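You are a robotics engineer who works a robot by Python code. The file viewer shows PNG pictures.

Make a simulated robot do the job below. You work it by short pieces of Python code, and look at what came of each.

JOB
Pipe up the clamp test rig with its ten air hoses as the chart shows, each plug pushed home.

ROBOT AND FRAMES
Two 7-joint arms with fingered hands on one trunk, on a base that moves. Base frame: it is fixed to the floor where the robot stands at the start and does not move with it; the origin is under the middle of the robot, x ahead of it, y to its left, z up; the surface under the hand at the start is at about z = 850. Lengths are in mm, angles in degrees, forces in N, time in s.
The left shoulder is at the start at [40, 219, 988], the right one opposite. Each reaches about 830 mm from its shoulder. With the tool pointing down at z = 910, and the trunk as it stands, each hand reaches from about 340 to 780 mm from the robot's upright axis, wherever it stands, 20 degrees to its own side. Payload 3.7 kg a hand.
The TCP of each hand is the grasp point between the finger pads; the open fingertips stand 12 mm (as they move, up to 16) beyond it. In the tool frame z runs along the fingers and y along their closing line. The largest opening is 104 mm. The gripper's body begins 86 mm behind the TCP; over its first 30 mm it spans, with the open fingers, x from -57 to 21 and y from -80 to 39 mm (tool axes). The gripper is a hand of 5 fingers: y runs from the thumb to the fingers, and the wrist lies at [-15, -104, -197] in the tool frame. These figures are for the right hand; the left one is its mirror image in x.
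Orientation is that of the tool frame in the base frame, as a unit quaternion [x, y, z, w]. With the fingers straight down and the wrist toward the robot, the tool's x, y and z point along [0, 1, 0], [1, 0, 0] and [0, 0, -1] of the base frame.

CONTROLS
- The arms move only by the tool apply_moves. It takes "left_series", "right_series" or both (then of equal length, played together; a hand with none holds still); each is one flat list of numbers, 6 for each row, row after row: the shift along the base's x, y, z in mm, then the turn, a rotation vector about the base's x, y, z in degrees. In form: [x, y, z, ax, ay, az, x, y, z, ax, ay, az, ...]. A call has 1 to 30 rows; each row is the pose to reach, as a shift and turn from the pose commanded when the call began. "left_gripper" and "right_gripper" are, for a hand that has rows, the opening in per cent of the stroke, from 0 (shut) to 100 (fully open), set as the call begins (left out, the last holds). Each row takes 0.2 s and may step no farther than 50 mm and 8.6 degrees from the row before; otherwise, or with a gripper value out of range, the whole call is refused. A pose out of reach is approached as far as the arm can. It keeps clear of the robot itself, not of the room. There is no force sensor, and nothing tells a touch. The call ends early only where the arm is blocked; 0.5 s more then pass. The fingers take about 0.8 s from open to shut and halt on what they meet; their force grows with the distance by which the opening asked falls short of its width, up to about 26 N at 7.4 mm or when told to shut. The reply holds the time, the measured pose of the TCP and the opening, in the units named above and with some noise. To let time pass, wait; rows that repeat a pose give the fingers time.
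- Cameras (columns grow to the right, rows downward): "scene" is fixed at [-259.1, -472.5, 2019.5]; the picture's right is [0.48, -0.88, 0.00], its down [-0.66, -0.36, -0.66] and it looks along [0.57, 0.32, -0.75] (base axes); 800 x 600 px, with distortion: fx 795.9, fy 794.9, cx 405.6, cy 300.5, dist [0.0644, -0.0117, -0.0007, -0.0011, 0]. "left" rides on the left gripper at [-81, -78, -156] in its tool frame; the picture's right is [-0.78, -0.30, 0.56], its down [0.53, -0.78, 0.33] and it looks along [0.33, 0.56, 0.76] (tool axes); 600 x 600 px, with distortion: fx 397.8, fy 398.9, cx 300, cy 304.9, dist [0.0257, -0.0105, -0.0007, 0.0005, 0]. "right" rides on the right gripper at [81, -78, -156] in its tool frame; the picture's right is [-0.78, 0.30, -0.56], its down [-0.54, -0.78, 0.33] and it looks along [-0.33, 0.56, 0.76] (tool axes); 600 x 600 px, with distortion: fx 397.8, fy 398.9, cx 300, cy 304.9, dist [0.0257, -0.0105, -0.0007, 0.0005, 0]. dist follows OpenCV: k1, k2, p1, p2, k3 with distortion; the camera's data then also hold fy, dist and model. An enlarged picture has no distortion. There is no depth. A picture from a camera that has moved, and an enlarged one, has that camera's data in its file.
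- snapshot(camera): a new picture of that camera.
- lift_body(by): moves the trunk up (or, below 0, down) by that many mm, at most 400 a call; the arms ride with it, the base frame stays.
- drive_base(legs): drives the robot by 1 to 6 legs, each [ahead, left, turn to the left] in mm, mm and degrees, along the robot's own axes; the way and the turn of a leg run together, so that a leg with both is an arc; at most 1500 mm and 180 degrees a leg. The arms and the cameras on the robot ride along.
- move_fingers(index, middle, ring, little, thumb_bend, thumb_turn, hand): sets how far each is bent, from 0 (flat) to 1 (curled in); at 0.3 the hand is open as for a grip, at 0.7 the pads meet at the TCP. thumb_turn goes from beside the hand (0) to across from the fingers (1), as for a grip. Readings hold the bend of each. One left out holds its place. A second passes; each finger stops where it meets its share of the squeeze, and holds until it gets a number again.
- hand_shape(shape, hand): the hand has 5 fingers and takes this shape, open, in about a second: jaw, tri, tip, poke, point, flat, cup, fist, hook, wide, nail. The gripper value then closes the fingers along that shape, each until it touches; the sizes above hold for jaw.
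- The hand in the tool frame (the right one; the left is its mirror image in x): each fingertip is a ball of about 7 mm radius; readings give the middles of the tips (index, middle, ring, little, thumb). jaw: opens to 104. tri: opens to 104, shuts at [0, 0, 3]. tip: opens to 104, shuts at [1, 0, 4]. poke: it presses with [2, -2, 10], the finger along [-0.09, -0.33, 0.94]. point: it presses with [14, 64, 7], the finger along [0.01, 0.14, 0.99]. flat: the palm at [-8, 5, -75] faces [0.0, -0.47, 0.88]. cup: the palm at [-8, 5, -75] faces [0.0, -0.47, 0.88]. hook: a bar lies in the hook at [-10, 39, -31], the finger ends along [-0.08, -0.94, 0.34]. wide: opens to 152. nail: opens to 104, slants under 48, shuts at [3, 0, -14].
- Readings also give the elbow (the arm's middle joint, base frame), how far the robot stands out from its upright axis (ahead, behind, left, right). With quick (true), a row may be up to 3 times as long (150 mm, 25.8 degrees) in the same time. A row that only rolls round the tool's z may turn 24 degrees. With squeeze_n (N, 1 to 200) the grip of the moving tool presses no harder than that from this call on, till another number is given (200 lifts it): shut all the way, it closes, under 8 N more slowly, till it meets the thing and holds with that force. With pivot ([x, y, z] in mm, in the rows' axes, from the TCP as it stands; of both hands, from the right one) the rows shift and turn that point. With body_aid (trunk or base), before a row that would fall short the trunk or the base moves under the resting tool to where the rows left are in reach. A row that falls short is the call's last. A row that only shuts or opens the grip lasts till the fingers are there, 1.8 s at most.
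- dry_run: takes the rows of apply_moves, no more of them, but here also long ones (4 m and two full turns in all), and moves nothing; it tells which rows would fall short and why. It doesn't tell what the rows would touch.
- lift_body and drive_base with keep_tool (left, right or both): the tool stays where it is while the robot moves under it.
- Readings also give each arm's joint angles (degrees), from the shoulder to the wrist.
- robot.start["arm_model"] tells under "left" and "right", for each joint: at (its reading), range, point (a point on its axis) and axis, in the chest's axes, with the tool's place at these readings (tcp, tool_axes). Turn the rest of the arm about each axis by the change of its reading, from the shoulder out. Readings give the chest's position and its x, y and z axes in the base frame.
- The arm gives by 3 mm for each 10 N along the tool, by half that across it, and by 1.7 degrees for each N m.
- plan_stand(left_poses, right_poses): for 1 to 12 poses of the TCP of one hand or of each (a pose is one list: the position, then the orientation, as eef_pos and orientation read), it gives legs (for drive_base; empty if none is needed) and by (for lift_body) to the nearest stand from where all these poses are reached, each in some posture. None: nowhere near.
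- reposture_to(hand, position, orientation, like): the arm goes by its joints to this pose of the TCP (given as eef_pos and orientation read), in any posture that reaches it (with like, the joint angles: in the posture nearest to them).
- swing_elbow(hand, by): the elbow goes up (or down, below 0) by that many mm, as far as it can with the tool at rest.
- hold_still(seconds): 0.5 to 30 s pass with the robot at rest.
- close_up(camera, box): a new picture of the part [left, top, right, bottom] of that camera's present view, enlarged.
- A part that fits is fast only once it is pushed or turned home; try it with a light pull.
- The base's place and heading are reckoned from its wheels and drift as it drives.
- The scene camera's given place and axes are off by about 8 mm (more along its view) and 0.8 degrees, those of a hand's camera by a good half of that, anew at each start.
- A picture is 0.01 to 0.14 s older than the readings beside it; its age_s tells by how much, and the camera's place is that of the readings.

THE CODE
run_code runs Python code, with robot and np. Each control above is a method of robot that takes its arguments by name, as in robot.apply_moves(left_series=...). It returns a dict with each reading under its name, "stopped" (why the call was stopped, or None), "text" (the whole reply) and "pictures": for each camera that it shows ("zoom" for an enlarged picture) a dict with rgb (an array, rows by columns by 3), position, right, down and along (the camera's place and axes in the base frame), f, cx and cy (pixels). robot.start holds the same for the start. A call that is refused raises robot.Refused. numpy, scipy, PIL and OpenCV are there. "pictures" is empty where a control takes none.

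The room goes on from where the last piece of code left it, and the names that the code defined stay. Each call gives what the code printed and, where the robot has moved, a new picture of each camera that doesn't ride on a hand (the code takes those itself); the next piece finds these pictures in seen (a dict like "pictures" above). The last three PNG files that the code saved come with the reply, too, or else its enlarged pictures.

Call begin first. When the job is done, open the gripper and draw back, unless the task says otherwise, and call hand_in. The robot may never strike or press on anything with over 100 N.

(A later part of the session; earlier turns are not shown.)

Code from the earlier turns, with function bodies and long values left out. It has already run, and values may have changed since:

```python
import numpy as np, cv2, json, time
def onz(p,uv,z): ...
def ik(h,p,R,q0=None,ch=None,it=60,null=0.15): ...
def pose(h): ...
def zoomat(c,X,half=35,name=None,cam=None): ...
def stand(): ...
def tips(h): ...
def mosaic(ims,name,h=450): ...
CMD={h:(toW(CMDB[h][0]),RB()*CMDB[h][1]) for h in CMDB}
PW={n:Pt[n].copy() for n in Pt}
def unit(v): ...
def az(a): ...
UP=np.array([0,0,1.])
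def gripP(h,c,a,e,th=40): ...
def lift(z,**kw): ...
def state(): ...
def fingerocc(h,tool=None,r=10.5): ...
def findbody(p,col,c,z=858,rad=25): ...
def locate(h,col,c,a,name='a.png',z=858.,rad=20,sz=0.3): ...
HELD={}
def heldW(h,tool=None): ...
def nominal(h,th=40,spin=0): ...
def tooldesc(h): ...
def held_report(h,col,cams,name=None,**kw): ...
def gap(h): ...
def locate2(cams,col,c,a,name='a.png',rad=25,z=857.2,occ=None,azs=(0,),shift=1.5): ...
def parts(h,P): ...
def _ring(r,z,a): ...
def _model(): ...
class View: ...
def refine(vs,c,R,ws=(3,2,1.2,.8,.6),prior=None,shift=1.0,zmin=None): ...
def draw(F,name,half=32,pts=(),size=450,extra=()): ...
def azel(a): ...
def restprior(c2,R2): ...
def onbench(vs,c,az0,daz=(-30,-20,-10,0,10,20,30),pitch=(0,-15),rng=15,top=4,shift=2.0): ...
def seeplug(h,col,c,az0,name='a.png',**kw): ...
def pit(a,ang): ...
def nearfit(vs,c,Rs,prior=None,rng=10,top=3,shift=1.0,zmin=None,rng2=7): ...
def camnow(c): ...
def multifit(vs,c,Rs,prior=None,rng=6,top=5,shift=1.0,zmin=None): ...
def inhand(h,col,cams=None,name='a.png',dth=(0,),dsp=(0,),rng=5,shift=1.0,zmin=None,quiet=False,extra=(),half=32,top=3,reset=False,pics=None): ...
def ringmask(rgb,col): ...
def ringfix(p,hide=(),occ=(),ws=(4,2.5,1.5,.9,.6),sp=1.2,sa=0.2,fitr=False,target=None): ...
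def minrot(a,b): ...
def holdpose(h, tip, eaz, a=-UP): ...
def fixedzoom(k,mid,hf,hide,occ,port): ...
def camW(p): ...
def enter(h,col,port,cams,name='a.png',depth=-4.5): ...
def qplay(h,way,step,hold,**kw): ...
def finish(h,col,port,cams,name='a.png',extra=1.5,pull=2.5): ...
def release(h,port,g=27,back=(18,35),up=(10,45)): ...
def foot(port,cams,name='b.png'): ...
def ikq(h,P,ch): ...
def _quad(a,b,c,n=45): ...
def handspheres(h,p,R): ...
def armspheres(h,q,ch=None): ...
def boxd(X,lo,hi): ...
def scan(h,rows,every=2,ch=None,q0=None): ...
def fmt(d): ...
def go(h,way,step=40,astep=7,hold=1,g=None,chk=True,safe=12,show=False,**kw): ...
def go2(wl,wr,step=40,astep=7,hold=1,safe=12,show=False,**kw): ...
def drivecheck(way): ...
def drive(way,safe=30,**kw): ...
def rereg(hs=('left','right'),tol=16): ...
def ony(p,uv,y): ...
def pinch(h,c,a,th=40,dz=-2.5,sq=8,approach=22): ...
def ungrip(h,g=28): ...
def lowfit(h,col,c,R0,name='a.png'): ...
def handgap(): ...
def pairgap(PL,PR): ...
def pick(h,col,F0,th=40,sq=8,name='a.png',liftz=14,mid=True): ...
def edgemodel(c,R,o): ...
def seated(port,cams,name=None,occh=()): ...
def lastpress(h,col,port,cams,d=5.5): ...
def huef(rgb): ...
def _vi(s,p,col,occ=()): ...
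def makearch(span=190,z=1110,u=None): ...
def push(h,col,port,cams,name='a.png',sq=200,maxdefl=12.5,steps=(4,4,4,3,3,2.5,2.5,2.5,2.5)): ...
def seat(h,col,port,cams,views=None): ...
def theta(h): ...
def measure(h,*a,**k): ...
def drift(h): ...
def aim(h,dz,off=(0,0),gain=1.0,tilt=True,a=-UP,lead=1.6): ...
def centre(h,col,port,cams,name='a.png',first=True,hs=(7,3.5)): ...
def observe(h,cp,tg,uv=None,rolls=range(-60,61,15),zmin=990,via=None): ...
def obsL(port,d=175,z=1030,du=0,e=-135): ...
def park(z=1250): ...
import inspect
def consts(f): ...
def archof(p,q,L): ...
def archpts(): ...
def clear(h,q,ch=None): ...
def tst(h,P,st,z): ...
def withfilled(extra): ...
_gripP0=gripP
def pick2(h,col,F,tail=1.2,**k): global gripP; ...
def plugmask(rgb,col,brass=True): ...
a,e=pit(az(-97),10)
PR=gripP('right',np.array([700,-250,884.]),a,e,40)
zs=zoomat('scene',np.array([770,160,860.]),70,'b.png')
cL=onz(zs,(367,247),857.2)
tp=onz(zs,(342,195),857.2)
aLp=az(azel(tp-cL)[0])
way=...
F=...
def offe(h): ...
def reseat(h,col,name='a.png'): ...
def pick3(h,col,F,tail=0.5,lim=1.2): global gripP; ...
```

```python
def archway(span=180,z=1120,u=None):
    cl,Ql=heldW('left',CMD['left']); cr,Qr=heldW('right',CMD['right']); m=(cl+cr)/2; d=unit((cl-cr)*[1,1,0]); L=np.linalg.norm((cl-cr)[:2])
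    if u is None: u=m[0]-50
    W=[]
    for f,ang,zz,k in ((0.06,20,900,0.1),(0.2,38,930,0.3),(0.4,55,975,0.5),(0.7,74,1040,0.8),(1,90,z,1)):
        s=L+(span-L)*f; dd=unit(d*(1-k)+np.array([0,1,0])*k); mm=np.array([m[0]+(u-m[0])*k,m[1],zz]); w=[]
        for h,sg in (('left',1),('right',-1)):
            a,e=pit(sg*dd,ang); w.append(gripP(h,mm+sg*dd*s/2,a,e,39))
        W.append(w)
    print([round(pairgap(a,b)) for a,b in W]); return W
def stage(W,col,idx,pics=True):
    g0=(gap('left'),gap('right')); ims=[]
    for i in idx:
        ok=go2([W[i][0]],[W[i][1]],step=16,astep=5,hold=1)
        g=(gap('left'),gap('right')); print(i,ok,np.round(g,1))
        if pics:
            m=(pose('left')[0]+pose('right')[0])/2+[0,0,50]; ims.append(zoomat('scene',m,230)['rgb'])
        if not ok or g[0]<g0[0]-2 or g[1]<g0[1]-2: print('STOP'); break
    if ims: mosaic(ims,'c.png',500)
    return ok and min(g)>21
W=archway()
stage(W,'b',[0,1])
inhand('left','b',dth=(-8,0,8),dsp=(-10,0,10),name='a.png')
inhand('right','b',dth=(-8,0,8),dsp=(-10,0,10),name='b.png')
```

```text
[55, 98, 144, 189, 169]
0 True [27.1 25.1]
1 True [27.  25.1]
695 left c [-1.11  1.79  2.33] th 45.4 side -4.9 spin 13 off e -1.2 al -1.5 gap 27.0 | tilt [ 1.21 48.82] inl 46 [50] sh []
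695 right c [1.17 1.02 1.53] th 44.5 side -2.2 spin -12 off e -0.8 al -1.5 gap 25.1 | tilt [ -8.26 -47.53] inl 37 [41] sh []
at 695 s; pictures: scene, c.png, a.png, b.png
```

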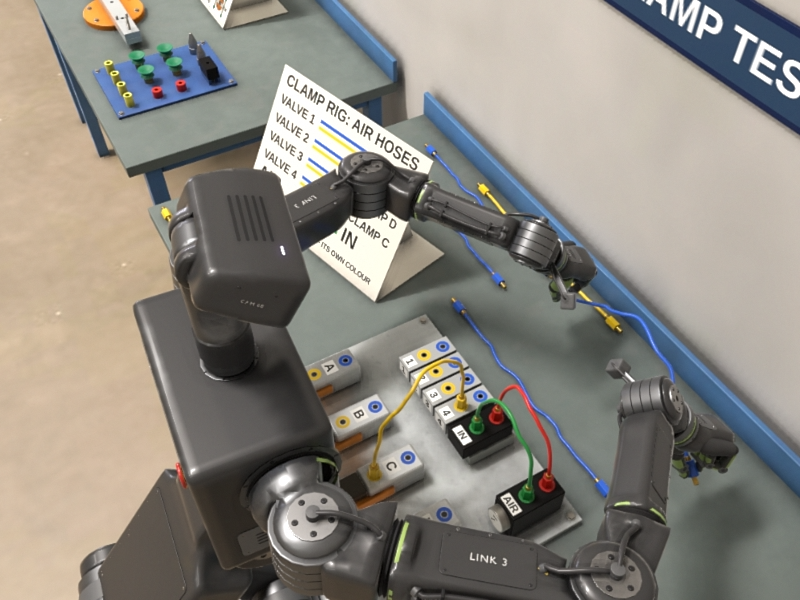

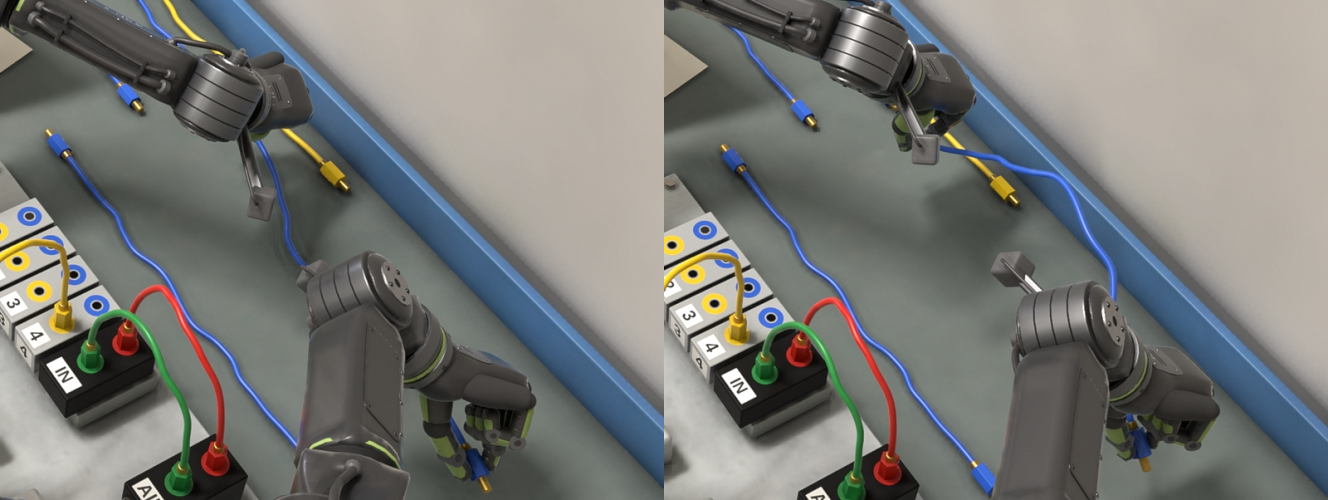

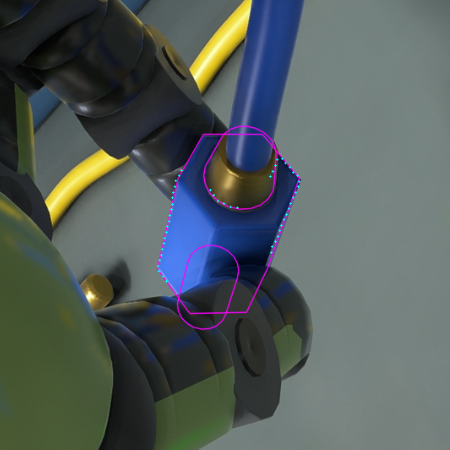

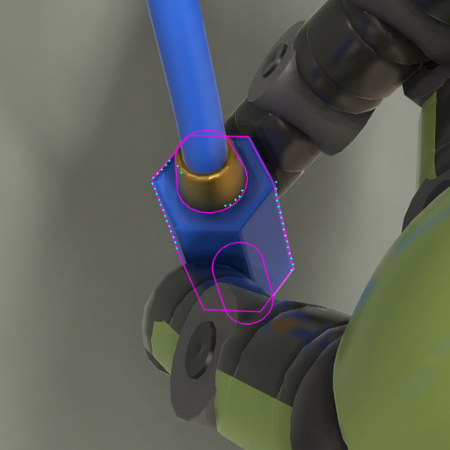

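```python
if stage(W,'b',[2,3,4]):
    inhand('left','b',['left','right'],dth=(-8,0,8),dsp=(-10,0,10),shift=2,name='a.png')
    inhand('right','b',['right','left'],dth=(-8,0,8),dsp=(-10,0,10),shift=2,name='b.png')
```

```text
2 True [24.5 24.8]
STOP
697 left c [-2.88  1.58  2.29] th 44.3 side -2.4 spin 16 off e 0.5 al -3.1 gap 24.5 | tilt [ 1.07 37.25] inl 45 [48, 0] sh [0. 0.]
697 right c [1.91 1.27 0.72] th 40.1 side -2.4 spin -8 off e -0.9 al -2.7 gap 24.8 | tilt [ -5.67 -33.33] inl 40 [42, 0] sh [0. 0.]
at 697 s; pictures: scene, c.png, a.png, b.png
```

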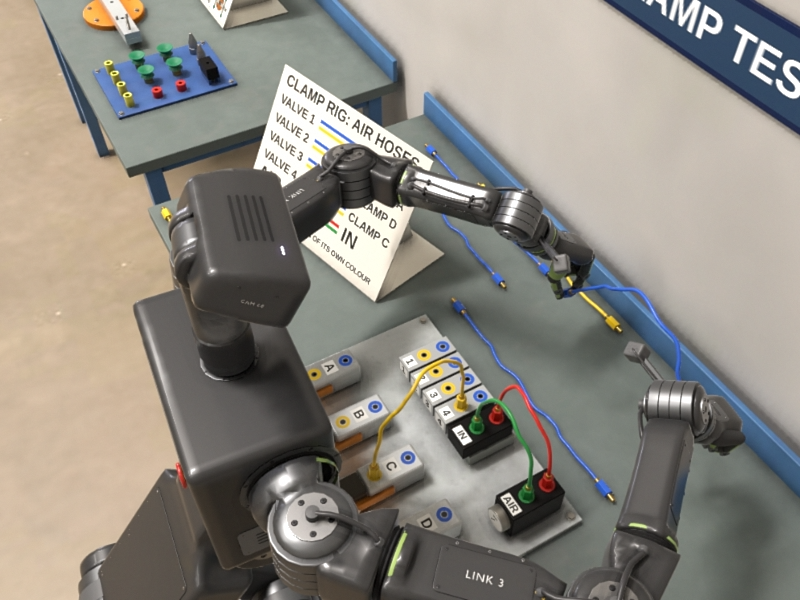

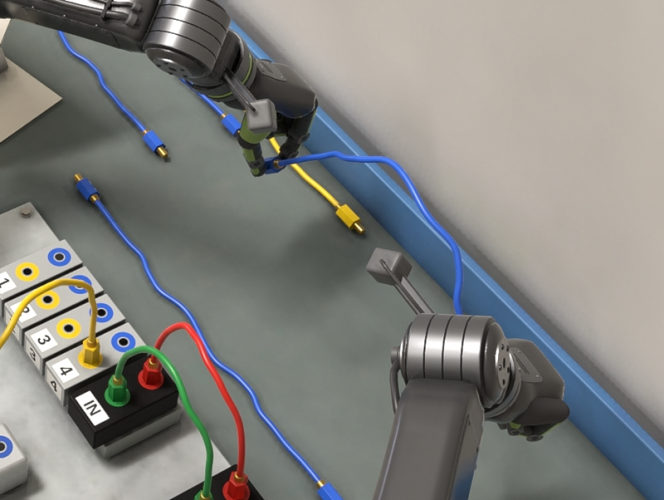

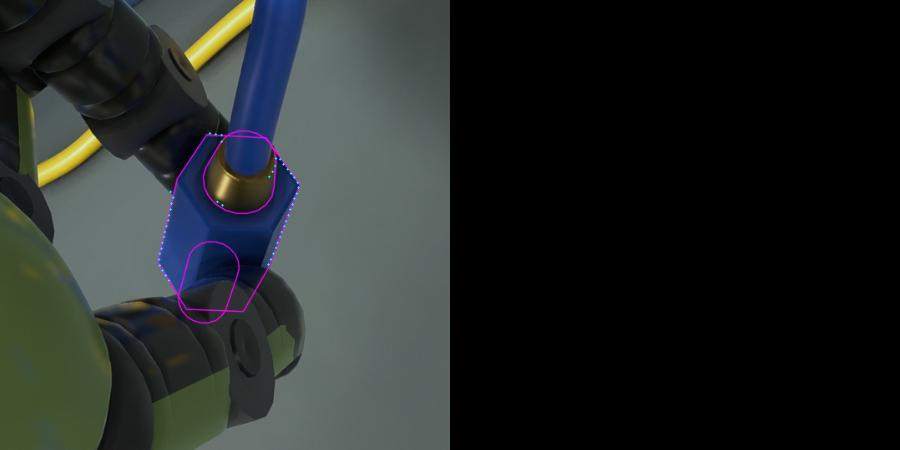

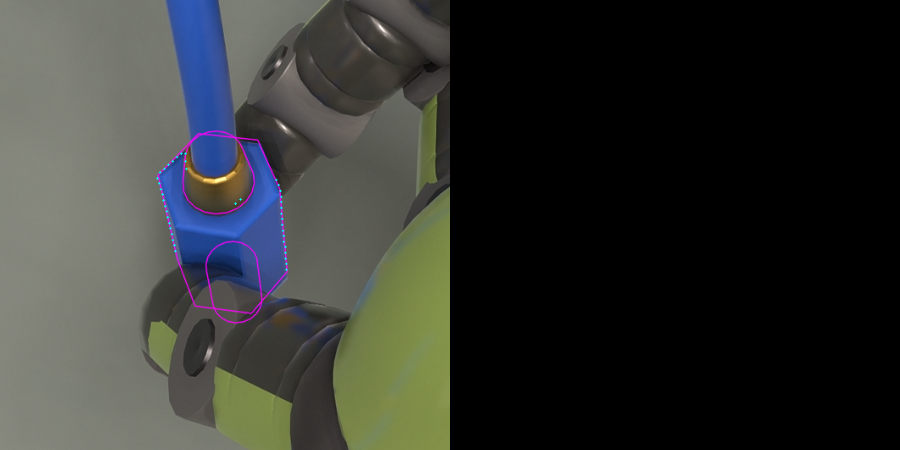

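```python
stage(W,'b',[3,4])
print(tips('left')[[0,4]].ravel(),tips('right')[[0,4]].ravel())
inhand('left','b',['left','right'],dth=(-8,0,8),dsp=(-10,0,10),shift=2,name='a.png')
inhand('right','b',['right','left'],dth=(-8,0,8),dsp=(-10,0,10),shift=2,name='b.png')
```

```text
3 True [24.5 24.8]
4 True [24.5 24.8]
[ -0.6  12.6   4.9  -0.9 -11.9   3.6] [  0.5  13.2   3.9   1.2 -11.6   2.9]
701 left c [-3.02  0.27  0.86] th 43.3 side -4.4 spin 16 off e -0.7 al -4.0 gap 24.5 | tilt [-4.71  4.22] inl 80 [40, 49] sh [-0.69  0.51]
701 right c [4.11 1.11 2.54] th 40.5 side -4.4 spin -6 off e 1.9 al -2.8 gap 24.8 | tilt [-4.77 -1.58] inl 80 [42, 47] sh [ 0.85 -0.58]
at 701 s; pictures: scene, c.png, a.png, b.png
```

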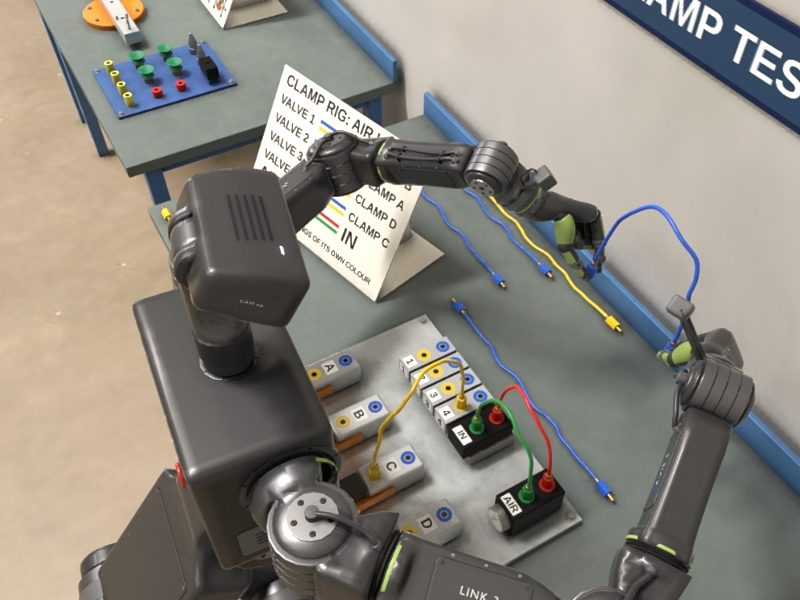

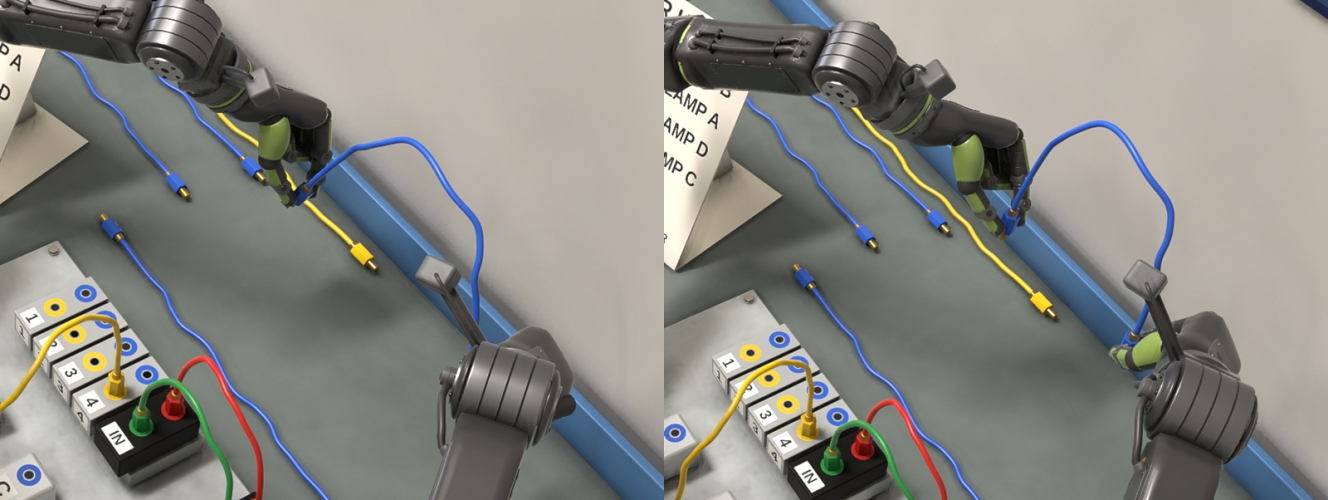

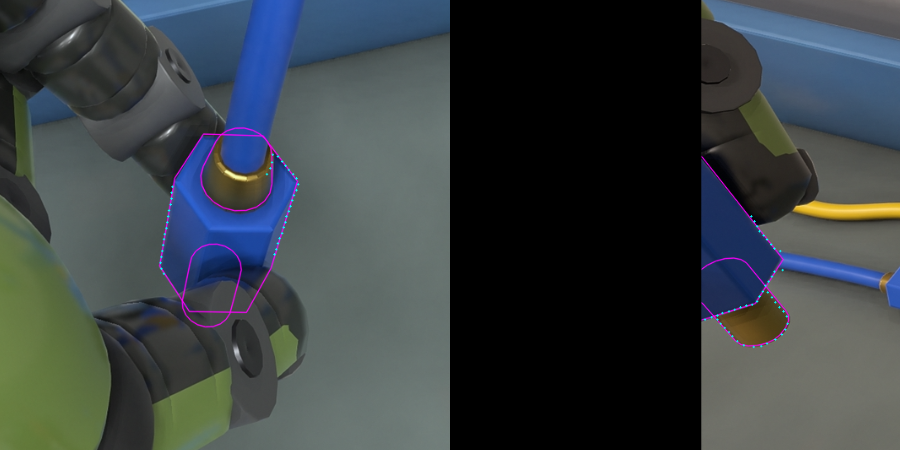

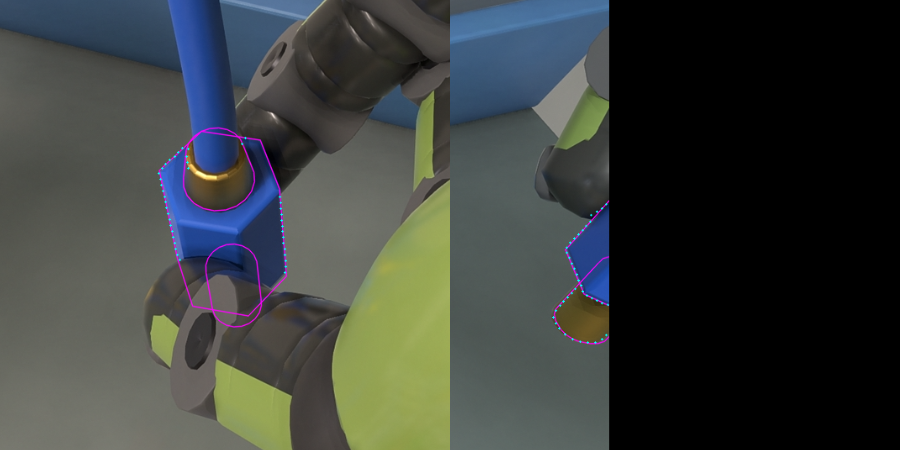

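```python
def narrow(span=135,z=1175,th=37,u=None,v=None):
    m=(heldW('left',CMD['left'])[0]+heldW('right',CMD['right'])[0])/2
    if u is not None: m[0]=u
    if v is not None: m[1]=v
    return go2([gripP('left',[m[0],m[1]+span/2,z],-UP,az(-90),th)],[gripP('right',[m[0],m[1]-span/2,z],-UP,az(90),th)],step=20,show=True)
narrow(u=690,v=0)
drive([(-170,72,-5),(-170,60,-20)])
print(gap('left'),gap('right'))
state()
rereg()
inhand('left','b',['left','right'],dth=(-8,0,8),dsp=(-10,0,10),shift=2,name='a.png')
inhand('right','b',['right','left'],dth=(-8,0,8),dsp=(-10,0,10),shift=2,name='b.png')
```

```text
left chart 103 rig 229 top 253 wall 160 plugs 245 arch 203
right chart 484 rig 243 top 271 wall 160 plugs 241 arch 185
drive chart 110 rig 227 top 276 wall 158 plugs 227 arch 79
stand [-173.47   58.37  -19.98]
25.36671046864374 24.83002215061436
stand [-173.47   58.37  -19.98] chest z 1181.3000000000004
left [ 390.65  -92.2  1175.5 ] cmd [ 390.54  -91.82 1176.04] q [ 90.5  34.9 -63.2  93.3  71.5 -70.7  75.1] open 6.6 elbow [ 250.03  314.97 1191.6 ]
right [ 354.25 -226.94 1177.2 ] cmd [ 355.31 -227.14 1177.36] q [  96.2   39.3  -71.9   83.7  -89.3   62.1 -126.6] open 10.5 elbow [ -35.94 -423.81 1216.6 ]
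reg [['Db'], ['Cb', 'Dy', 'Db', '3y']] [0.77 0.2  6.34] res 1.41
707 left c [-1.98  0.36  2.24] th 40.0 side -3.0 spin 14 off e 0.2 al -2.5 gap 25.4 | tilt [-2.11  3.76] inl 102 [42, 83] sh [-1.34  0.84]
707 right c [1.89 2.93 0.41] th 32.0 side -6.9 spin 1 off e -0.7 al -3.3 gap 24.8 | tilt [-5.54  6.48] inl 133 [51, 93] sh [ 2.07 -1.74]
at 708 s; pictures: scene, a.png, b.png
```

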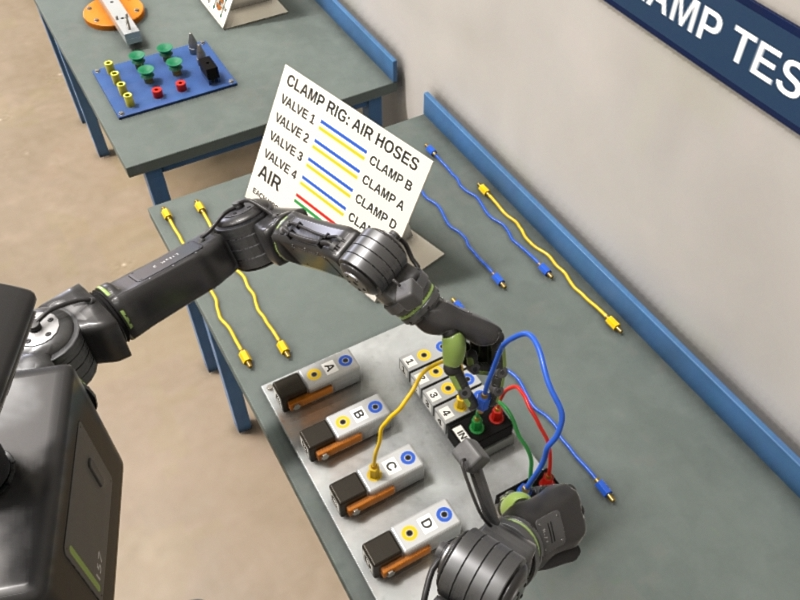

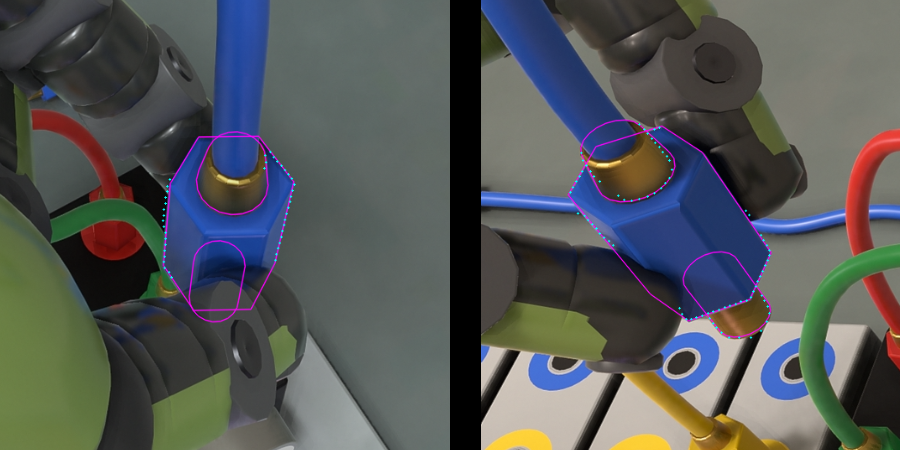

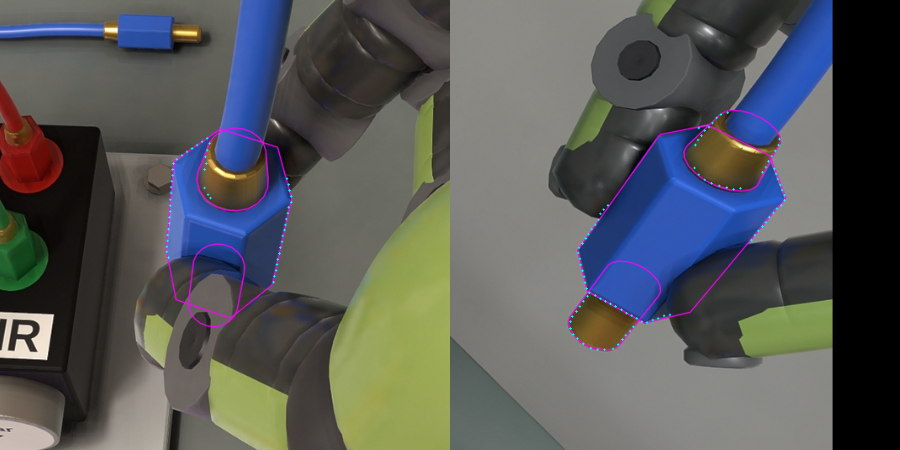

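```python
go2([(CMD['left'][0]+[0,0,45],None)],[(CMD['right'][0]+[0,0,45],None)],step=25)
lift(1130)
PL=holdpose('left',PW['4b']+[0,3,35],-120); PR=holdpose('right',[350,-55,1010],70)
wl=[holdpose('left',[505,75,1150],-115),holdpose('left',[505,66,1040],-120),PL]
wr=[holdpose('right',[385,-45,1160],66),holdpose('right',[365,-55,1070],68),PR]
print([round(pairgap(a,b)) for a,b in zip(wl,wr)])
for a,b in zip(wl,wr): print(fmt(clear('left',ik('left',*a)[0])),'|',fmt(clear('right',ik('right',*b)[0])))
print(fmt(clear('left',ik('left',*holdpose('left',PW['4b']+[0,0,-12],-120))[0])))
```

```text
[151, 167, 180]
chart 247 rig 199 top 236 wall 324 plugs 222 arch 111 | chart 503 rig 269 top 358 wall 453 plugs 247 arch 109
chart 183 rig 141 top 172 wall 319 plugs 112 arch 35 | chart 491 rig 182 top 268 wall 418 plugs 170 arch 72
chart 151 rig 52 top 127 wall 318 plugs 27 arch 17 | chart 478 rig 122 top 208 wall 403 plugs 115 arch 69
chart 137 rig 5 top 91 wall 318 plugs 9 arch 20
at 711 s; pictures: scene
```

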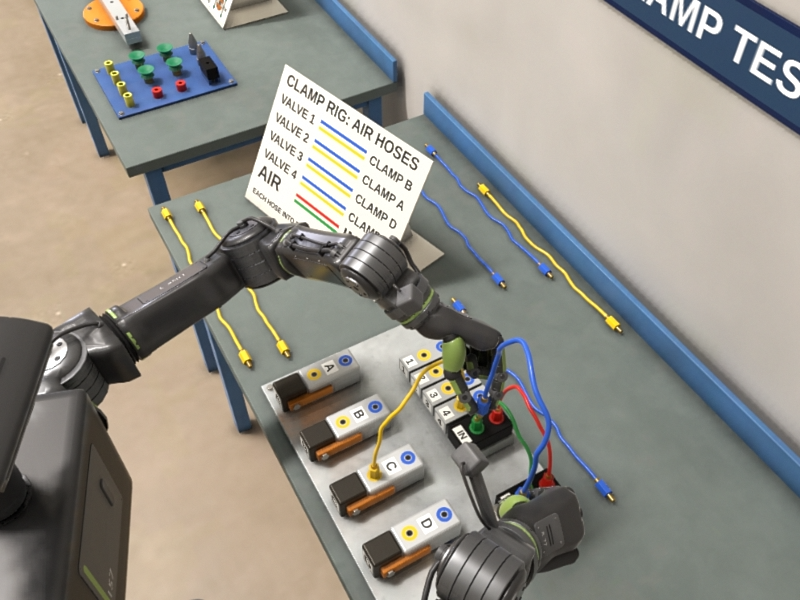

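```python
go2(wl,wr,step=22,hold=2,show=True)
cams=['left','right']
M=measure('left','b','4b',cams,dth=(-8,-4,0,4,8),dsp=(-10,0,10),top=3,rng=6)
print(gap('left'),gap('right'))
```

```text
left chart 151 rig 52 top 134 wall 318 plugs 27 arch 17
right chart 478 rig 122 top 208 wall 364 plugs 115 arch 69
718 l 4b tip [ 1.82  0.73 36.42] tilt [-0.6 -1.7] | c [-2.32  1.49  2.06] th 38.5 side -2.8 spin 11 gap 24.8 inl 90 [35, 81] sh [-0.4 -0.3] rg [(525, 15), (601, 79)] defl [ 1.2 -0.8  1. ]
24.831230336010336 25.124291034773503
at 718 s; pictures: scene, a.png
```

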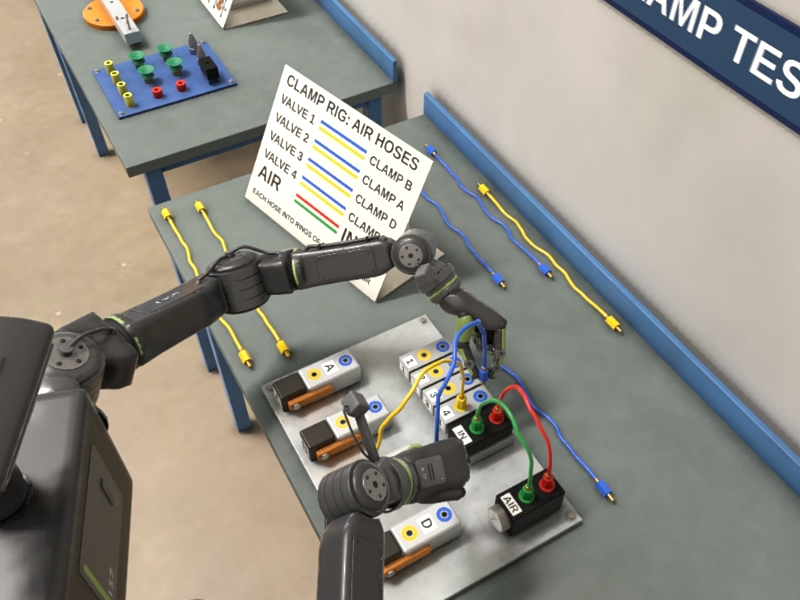

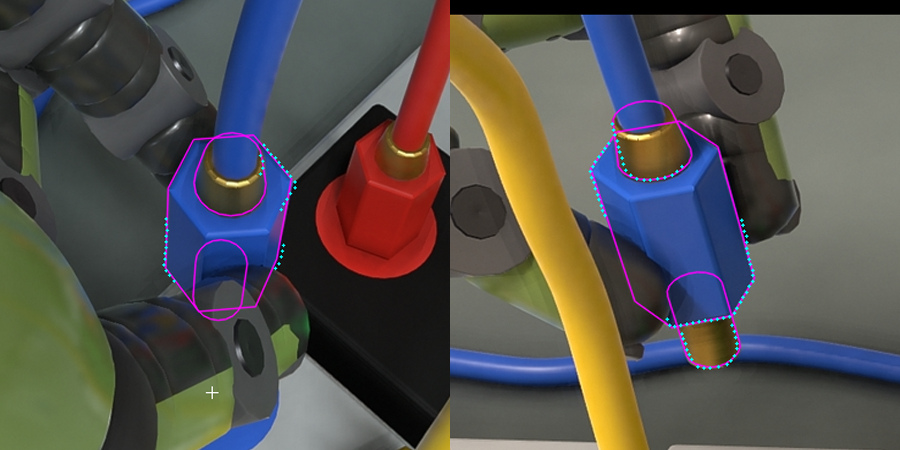

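```python
ok=centre('left','b','4b',cams,first=False,hs=(14,6,3.2)); print(ok)
```

```text
719 l 4b tip [-1.33  0.8  13.12] tilt [-0.  -0.4] | c [-2.74  1.39  2.16] th 38.0 side -2.7 spin 12 gap 24.8 inl 89 [37, 74] sh [-0.1 -0.3] rg [(442, 0), (548, 68)] defl [ 0.1  0.4 -0.1]
720 l 4b tip [-0.12 -0.69  5.9 ] tilt [ 0.  -0.2] | c [-2.63  1.63  2.08] th 37.8 side -2.8 spin 13 gap 24.8 inl 68 [36, 64] sh [-0.1 -0.4] rg [(391, 0), (500, 49)] defl [-0.3 -0.2 -0.2]
721 l 4b tip [ 0.35 -0.42  2.44] tilt [1.1 0.3] | c [-2.66  1.54  2.06] th 38.2 side -1.8 spin 13 gap 24.8 inl 59 [32, 47] sh [-0.1 -0.3] rg [(405, 0), (475, 38)] defl [-0.3 -0.8 -1. ]
True
at 722 s; pictures: scene, a.png
```

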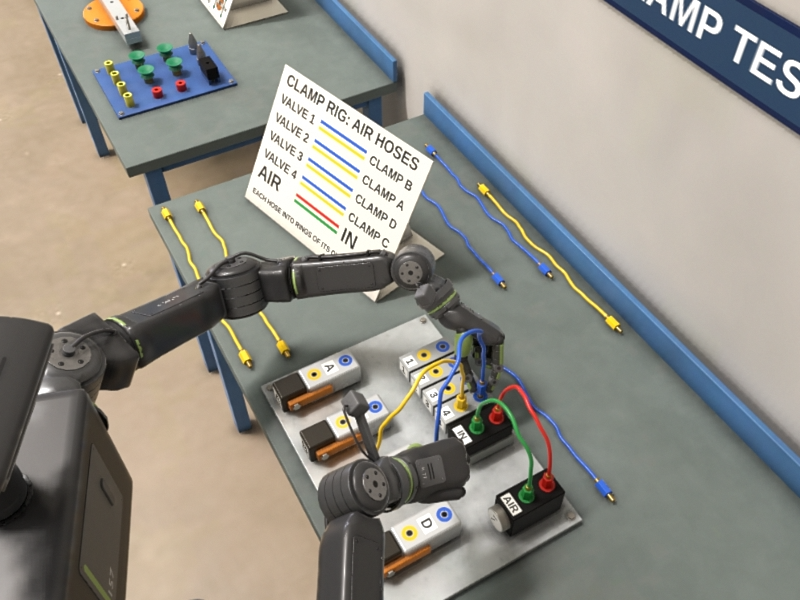

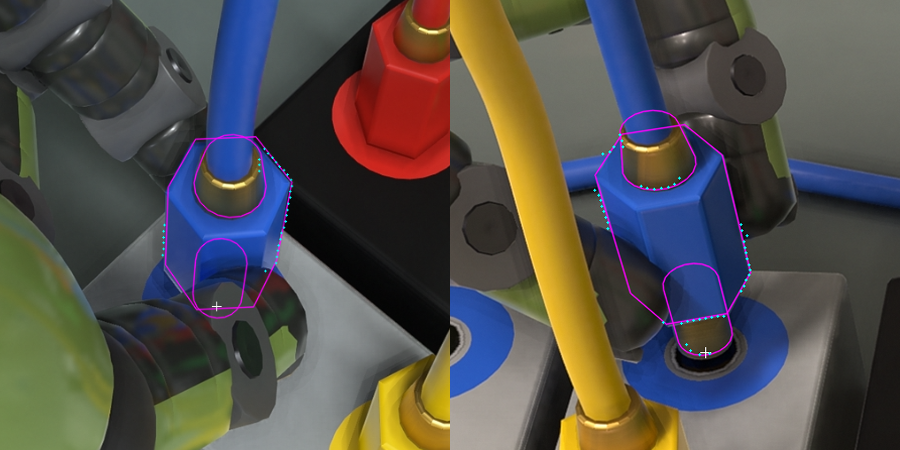

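```python
r=seat('left','b','4b',cams); print(r)
```

```text
723 l 4b tip [-0.25 -0.39 -1.96] tilt [-2.5 -1.1] | c [-2.87  2.35  1.48] th 35.1 side -4.4 spin 10 gap 24.1 inl 61 [38, 40] sh [-0.2 -0.6] rg [(385, 2), (427, 23)] defl [ 0.2 -0.4  0.9]
entered True
725 l 4b tip [-0.21 -0.07 -5.4 ] tilt [-2.8 -0.6] | c [-2.97  2.64  1.15] th 35.5 side -4.8 spin 11 gap 22.4 inl 59 [35, 41] sh [-0.1 -0.6] rg [(371, 1), (432, 16)] defl [ 0.3 -0.2  1.1]
726 l 4b tip [-0.13  0.04 -6.18] tilt [-1.2  0.8] | c [-3.13  2.84  1.  ] th 37.5 side -4.5 spin 12 gap 22.5 inl 58 [35, 39] sh [ 0.  -0.6] rg [(397, 3), (417, 17)] defl [ 1.1 -0.3  4.1]
727 l 4b tip [-0.04  0.07 -7.15] tilt [0.  0.8] | c [-3.37  3.04  0.8 ] th 38.2 side -3.7 spin 12 gap 23.4 inl 49 [32, 31] sh [ 0.3 -0.4] rg [(401, 5), (430, 15)] defl [ 1.6 -0.3  6.8]
728 l 4b tip [ 0.03  0.01 -7.77] tilt [0.4 0.3] | c [-3.67  3.03  0.45] th 37.9 side -3.1 spin 11 gap 22.5 inl 49 [31, 27] sh [-0.1 -0.3] rg [(393, 1), (432, 15)] defl [ 2.1 -0.2  8.7]
729 l 4b tip [ -0.15   0.16 -10.33] tilt [-1.   1.1] | c [-3.62  3.21  0.47] th 38.0 side -4.5 spin 10 gap 22.5 inl 49 [28, 28] sh [ 0.  -0.2] rg [(396, 5), (438, 13)] defl [ 2.8 -0.3  9.2]
730 l 4b tip [ -0.12   0.12 -10.34] tilt [-0.7  0.8] | c [-3.73  3.32  0.48] th 37.9 side -4.4 spin 10 gap 22.5 inl 47 [28, 26] sh [ 0.1 -0.3] rg [(405, 6), (439, 13)] defl [ 3.3 -0.3 11.6]
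too stiff
pushed False
False
at 730 s; pictures: scene, a.png, b.png
```

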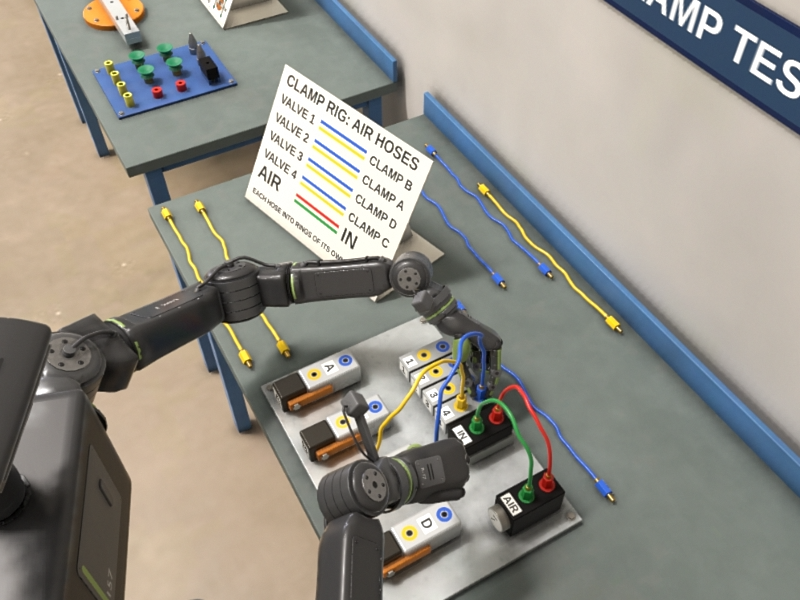

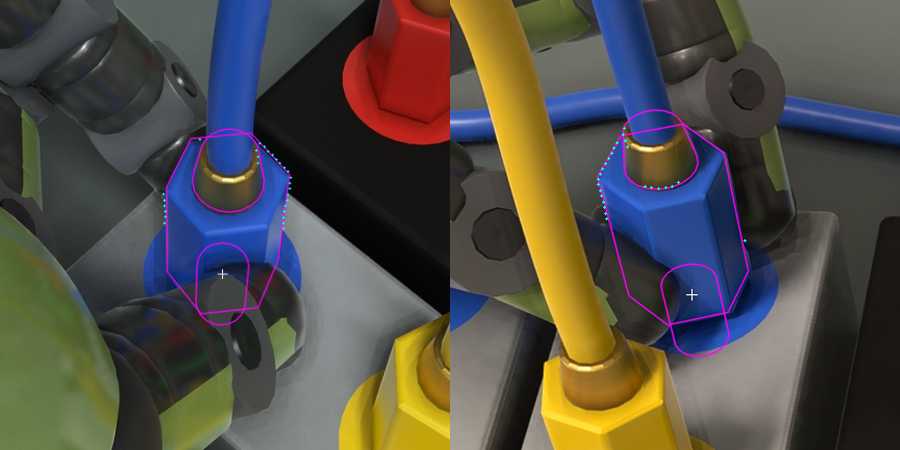

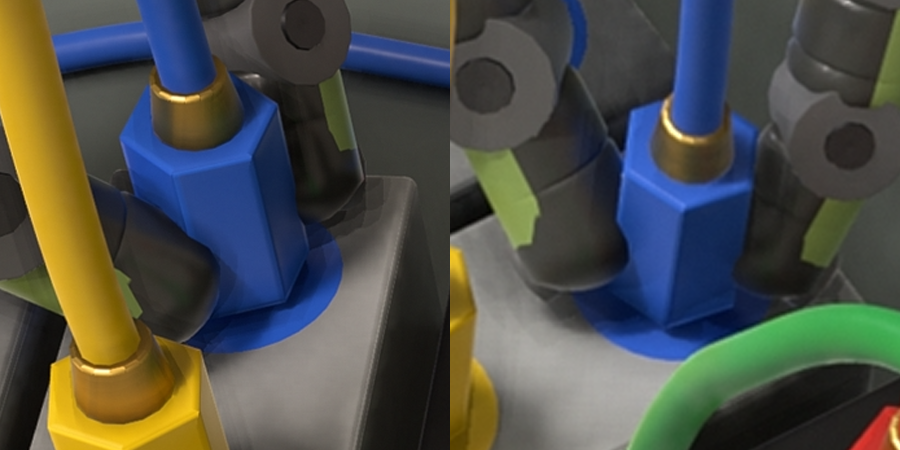

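```python
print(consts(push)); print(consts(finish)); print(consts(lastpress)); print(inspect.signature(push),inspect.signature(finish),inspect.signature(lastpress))
h='left'
d=pose(h)[0]-CMD[h][0]; print(d)
qplay(h,[(CMD[h][0]+d*0.95,None)],4,3)
print(pose(h)[0]-CMD[h][0])
M=measure(h,'b','4b',cams)
```

```text
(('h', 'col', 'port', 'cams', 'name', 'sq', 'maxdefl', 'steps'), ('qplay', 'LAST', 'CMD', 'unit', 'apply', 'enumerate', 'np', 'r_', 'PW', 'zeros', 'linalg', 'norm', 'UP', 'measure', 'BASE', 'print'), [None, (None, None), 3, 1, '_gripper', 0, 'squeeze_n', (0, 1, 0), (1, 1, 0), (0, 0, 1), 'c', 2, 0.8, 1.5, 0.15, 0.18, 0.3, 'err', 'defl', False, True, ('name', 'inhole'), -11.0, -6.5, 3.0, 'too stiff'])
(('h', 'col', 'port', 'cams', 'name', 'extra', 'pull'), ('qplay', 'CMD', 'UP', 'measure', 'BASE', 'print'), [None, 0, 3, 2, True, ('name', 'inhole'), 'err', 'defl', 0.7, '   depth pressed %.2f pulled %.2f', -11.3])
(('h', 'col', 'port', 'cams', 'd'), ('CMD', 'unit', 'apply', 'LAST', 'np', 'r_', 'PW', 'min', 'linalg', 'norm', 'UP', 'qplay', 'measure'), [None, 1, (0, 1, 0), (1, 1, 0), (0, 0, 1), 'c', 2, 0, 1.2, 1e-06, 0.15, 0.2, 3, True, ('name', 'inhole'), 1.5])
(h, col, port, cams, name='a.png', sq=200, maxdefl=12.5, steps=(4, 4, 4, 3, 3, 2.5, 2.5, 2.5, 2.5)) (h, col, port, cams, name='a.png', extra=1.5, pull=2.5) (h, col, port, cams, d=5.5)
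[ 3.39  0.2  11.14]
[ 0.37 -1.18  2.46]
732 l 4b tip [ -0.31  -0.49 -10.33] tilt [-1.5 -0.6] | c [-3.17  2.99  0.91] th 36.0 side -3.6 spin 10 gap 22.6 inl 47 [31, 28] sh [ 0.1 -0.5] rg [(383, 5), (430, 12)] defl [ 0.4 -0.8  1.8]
at 732 s; pictures: scene, a.png
```

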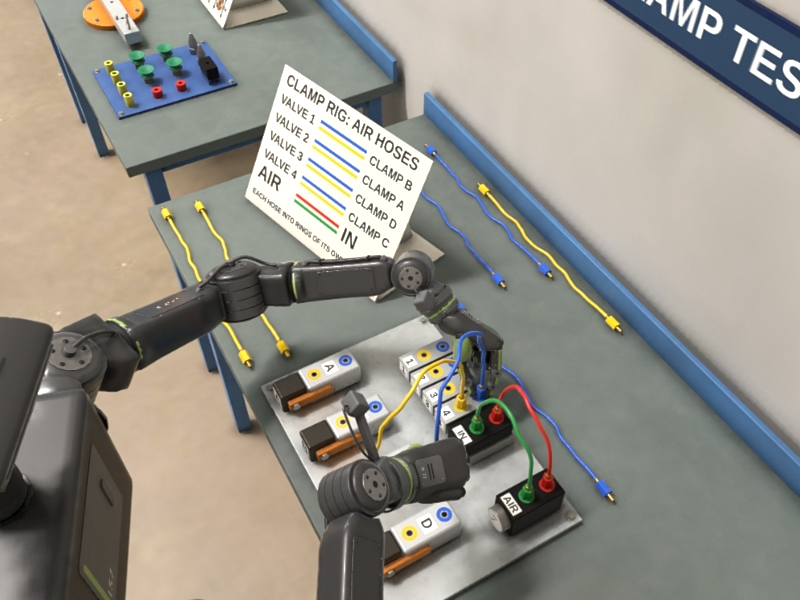

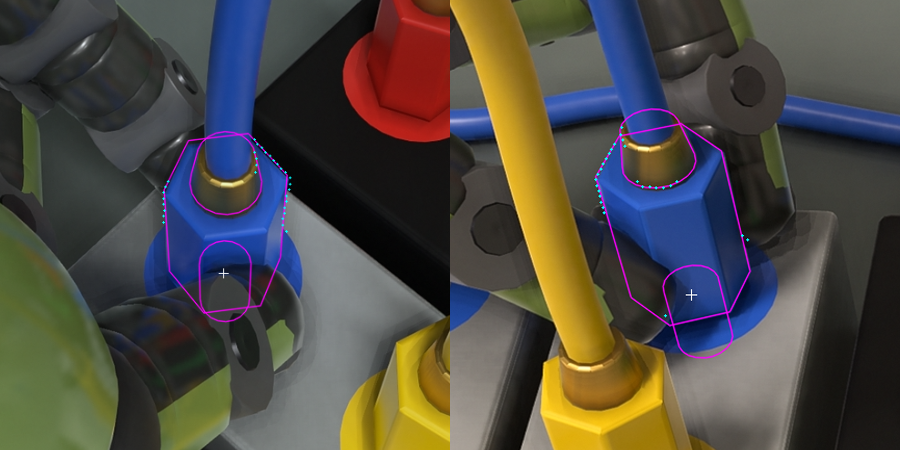

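```python
print(type(HELD[h]),HELD[h])
def regrip(h,up=6,g=22):
    c,Q=heldW(h)
    qplay(h,[(None,None)],3,3,**{h+'_gripper':g})
    p,R=pose(h); T=tips(h); y=unit(R.apply([0,1,0])*[1,1,0])
    m=p+R.apply([0,0,3.7]); sh=(c-m)*[1,1,0]; sh=sh*min(1,3/max(1e-6,np.linalg.norm(sh)))
    qplay(h,[(CMD[h][0]+sh+UP*(up-(CMD[h][0][2]-p[2])*0),None)],3,2)
    qplay(h,[(None,None)],3,4,**{h+'_gripper':0,'squeeze_n':10})
    p,R=pose(h); HELD[h]=(R.inv().apply(c-p),R.inv()*Q)
    print('regrip shift',sh,'gap',gap(h),'offe',offe(h))
if isinstance(HELD[h],tuple) and len(HELD[h])==2:
    regrip(h,up=7.5)
    M=measure(h,'b','4b',cams)
```

```text
<class 'tuple'> (array([-3.17,  2.99,  0.91]), Rotation.from_matrix(array([[-0.32,  0.75,  0.59],
                            [-0.94, -0.35, -0.06],
                            [ 0.16, -0.57,  0.81]])))
regrip shift [ 1.32 -2.7   0.  ] gap 23.750999978948258 offe (0.2877662291749869, 0.675427191738303)
737 l 4b tip [  0.81  -0.81 -10.44] tilt [ 1.1 -1.3] | c [0.55 0.28 3.92] th 36.5 side -0.8 spin 11 gap 23.8 inl 30 [18, 24] sh [ 0.2 -0.2] rg [(391, 4), (432, 12)] defl [ 0.7 -0.3 -1. ]
at 737 s; pictures: scene, a.png
```

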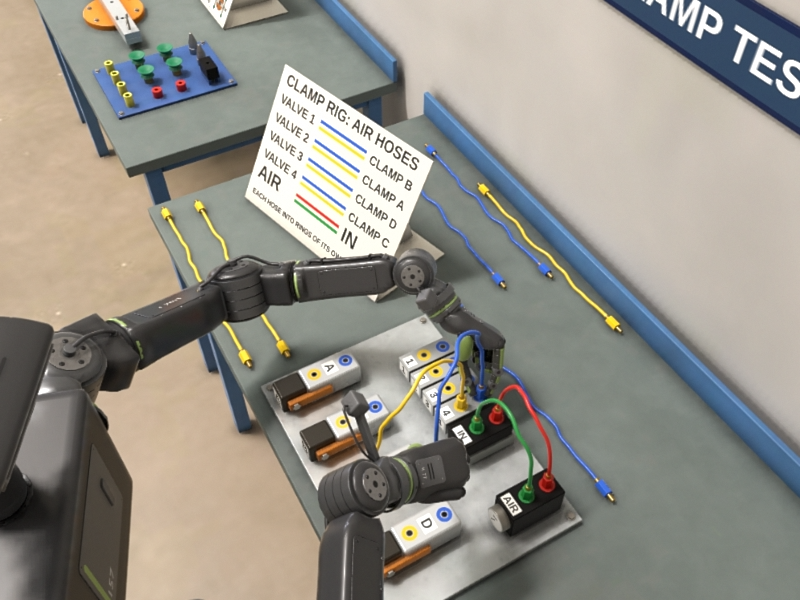

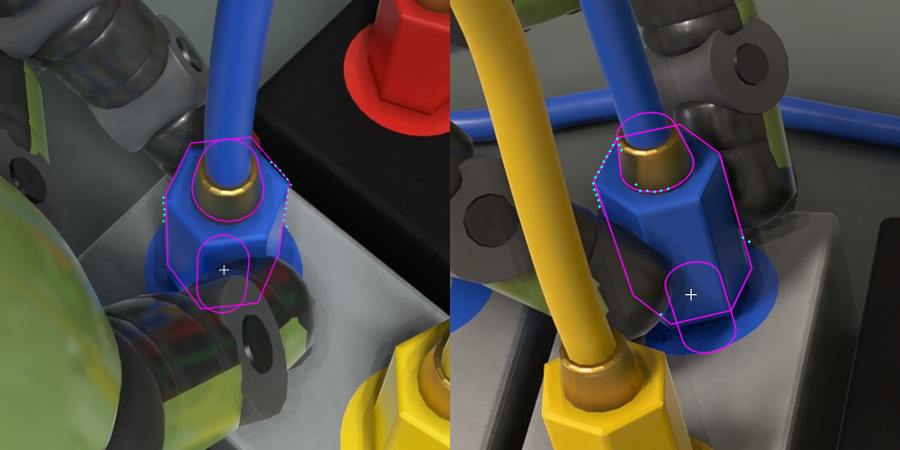

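```python
r=push(h,'b','4b',cams,steps=(3,2.5,2.5,2,2)); print('pushed',r)
if r:
    r=finish(h,'b','4b',cams,extra=1.0,pull=2.0); print('holds',r)
    lastpress(h,'b','4b',cams,d=4.5)
foot('4b',['right','scene'])
```

```text
738 l 4b tip [  0.19  -0.07 -10.49] tilt [ 1.2 -0.4] | c [0.64 0.15 3.39] th 37.5 side -1.3 spin 9 gap 22.5 inl 32 [18, 20] sh [ 0.  -0.1] rg [(388, 2), (452, 14)] defl [ 0.1 -0.4  1.6]
739 l 4b tip [  0.17   0.   -10.5 ] tilt [1.1 0. ] | c [0.52 0.06 3.26] th 37.8 side -1.7 spin 9 gap 22.5 inl 33 [19, 20] sh [ 0.  -0.1] rg [(379, 3), (431, 15)] defl [ 0.4 -0.3  3.9]
740 l 4b tip [ -0.01   0.05 -10.78] tilt [-0.1  0.3] | c [-0.15 -0.1   3.18] th 37.6 side -3.1 spin 7 gap 22.8 inl 33 [19, 21] sh [ 0.  -0.1] rg [(376, 0), (452, 14)] defl [ 1.4 -0.   5.6]
741 l 4b tip [  0.14   0.25 -11.64] tilt [0.8 1.4] | c [-0.15 -0.    2.93] th 39.0 side -2.9 spin 7 gap 22.9 inl 34 [18, 21] sh [ 0.1 -0.1] rg [(389, 4), (449, 13)] defl [ 1.4 -0.4  6.6]
pushed True
742 l 4b tip [  0.2    0.23 -11.8 ] tilt [1.2 1.4] | c [-0.22  0.05  2.79] th 39.1 side -2.7 spin 8 gap 22.9 inl 34 [18, 22] sh [-0.1 -0.1] rg [(382, 4), (458, 13)] defl [ 1.3 -0.4  7.2]
743 l 4b tip [  0.19  -0.13 -11.68] tilt [ 1.2 -0.8] | c [0.67 0.18 3.57] th 36.9 side -1.0 spin 8 gap 22.5 inl 29 [13, 18] sh [-0.1 -0.2] rg [(384, 6), (434, 17)] defl [-0.6 -0.3 -2.4]
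   depth pressed -11.80 pulled -11.68
holds True
745 l 4b tip [  0.18  -0.11 -12.02] tilt [ 1.  -0.7] | c [0.37 0.18 3.42] th 37.2 side -1.5 spin 7 gap 22.3 inl 30 [15, 19] sh [ 0.1 -0. ] rg [(380, 4), (452, 16)] defl [0.4 0.1 3.5]
at 746 s; pictures: scene, a.png, b.png
```

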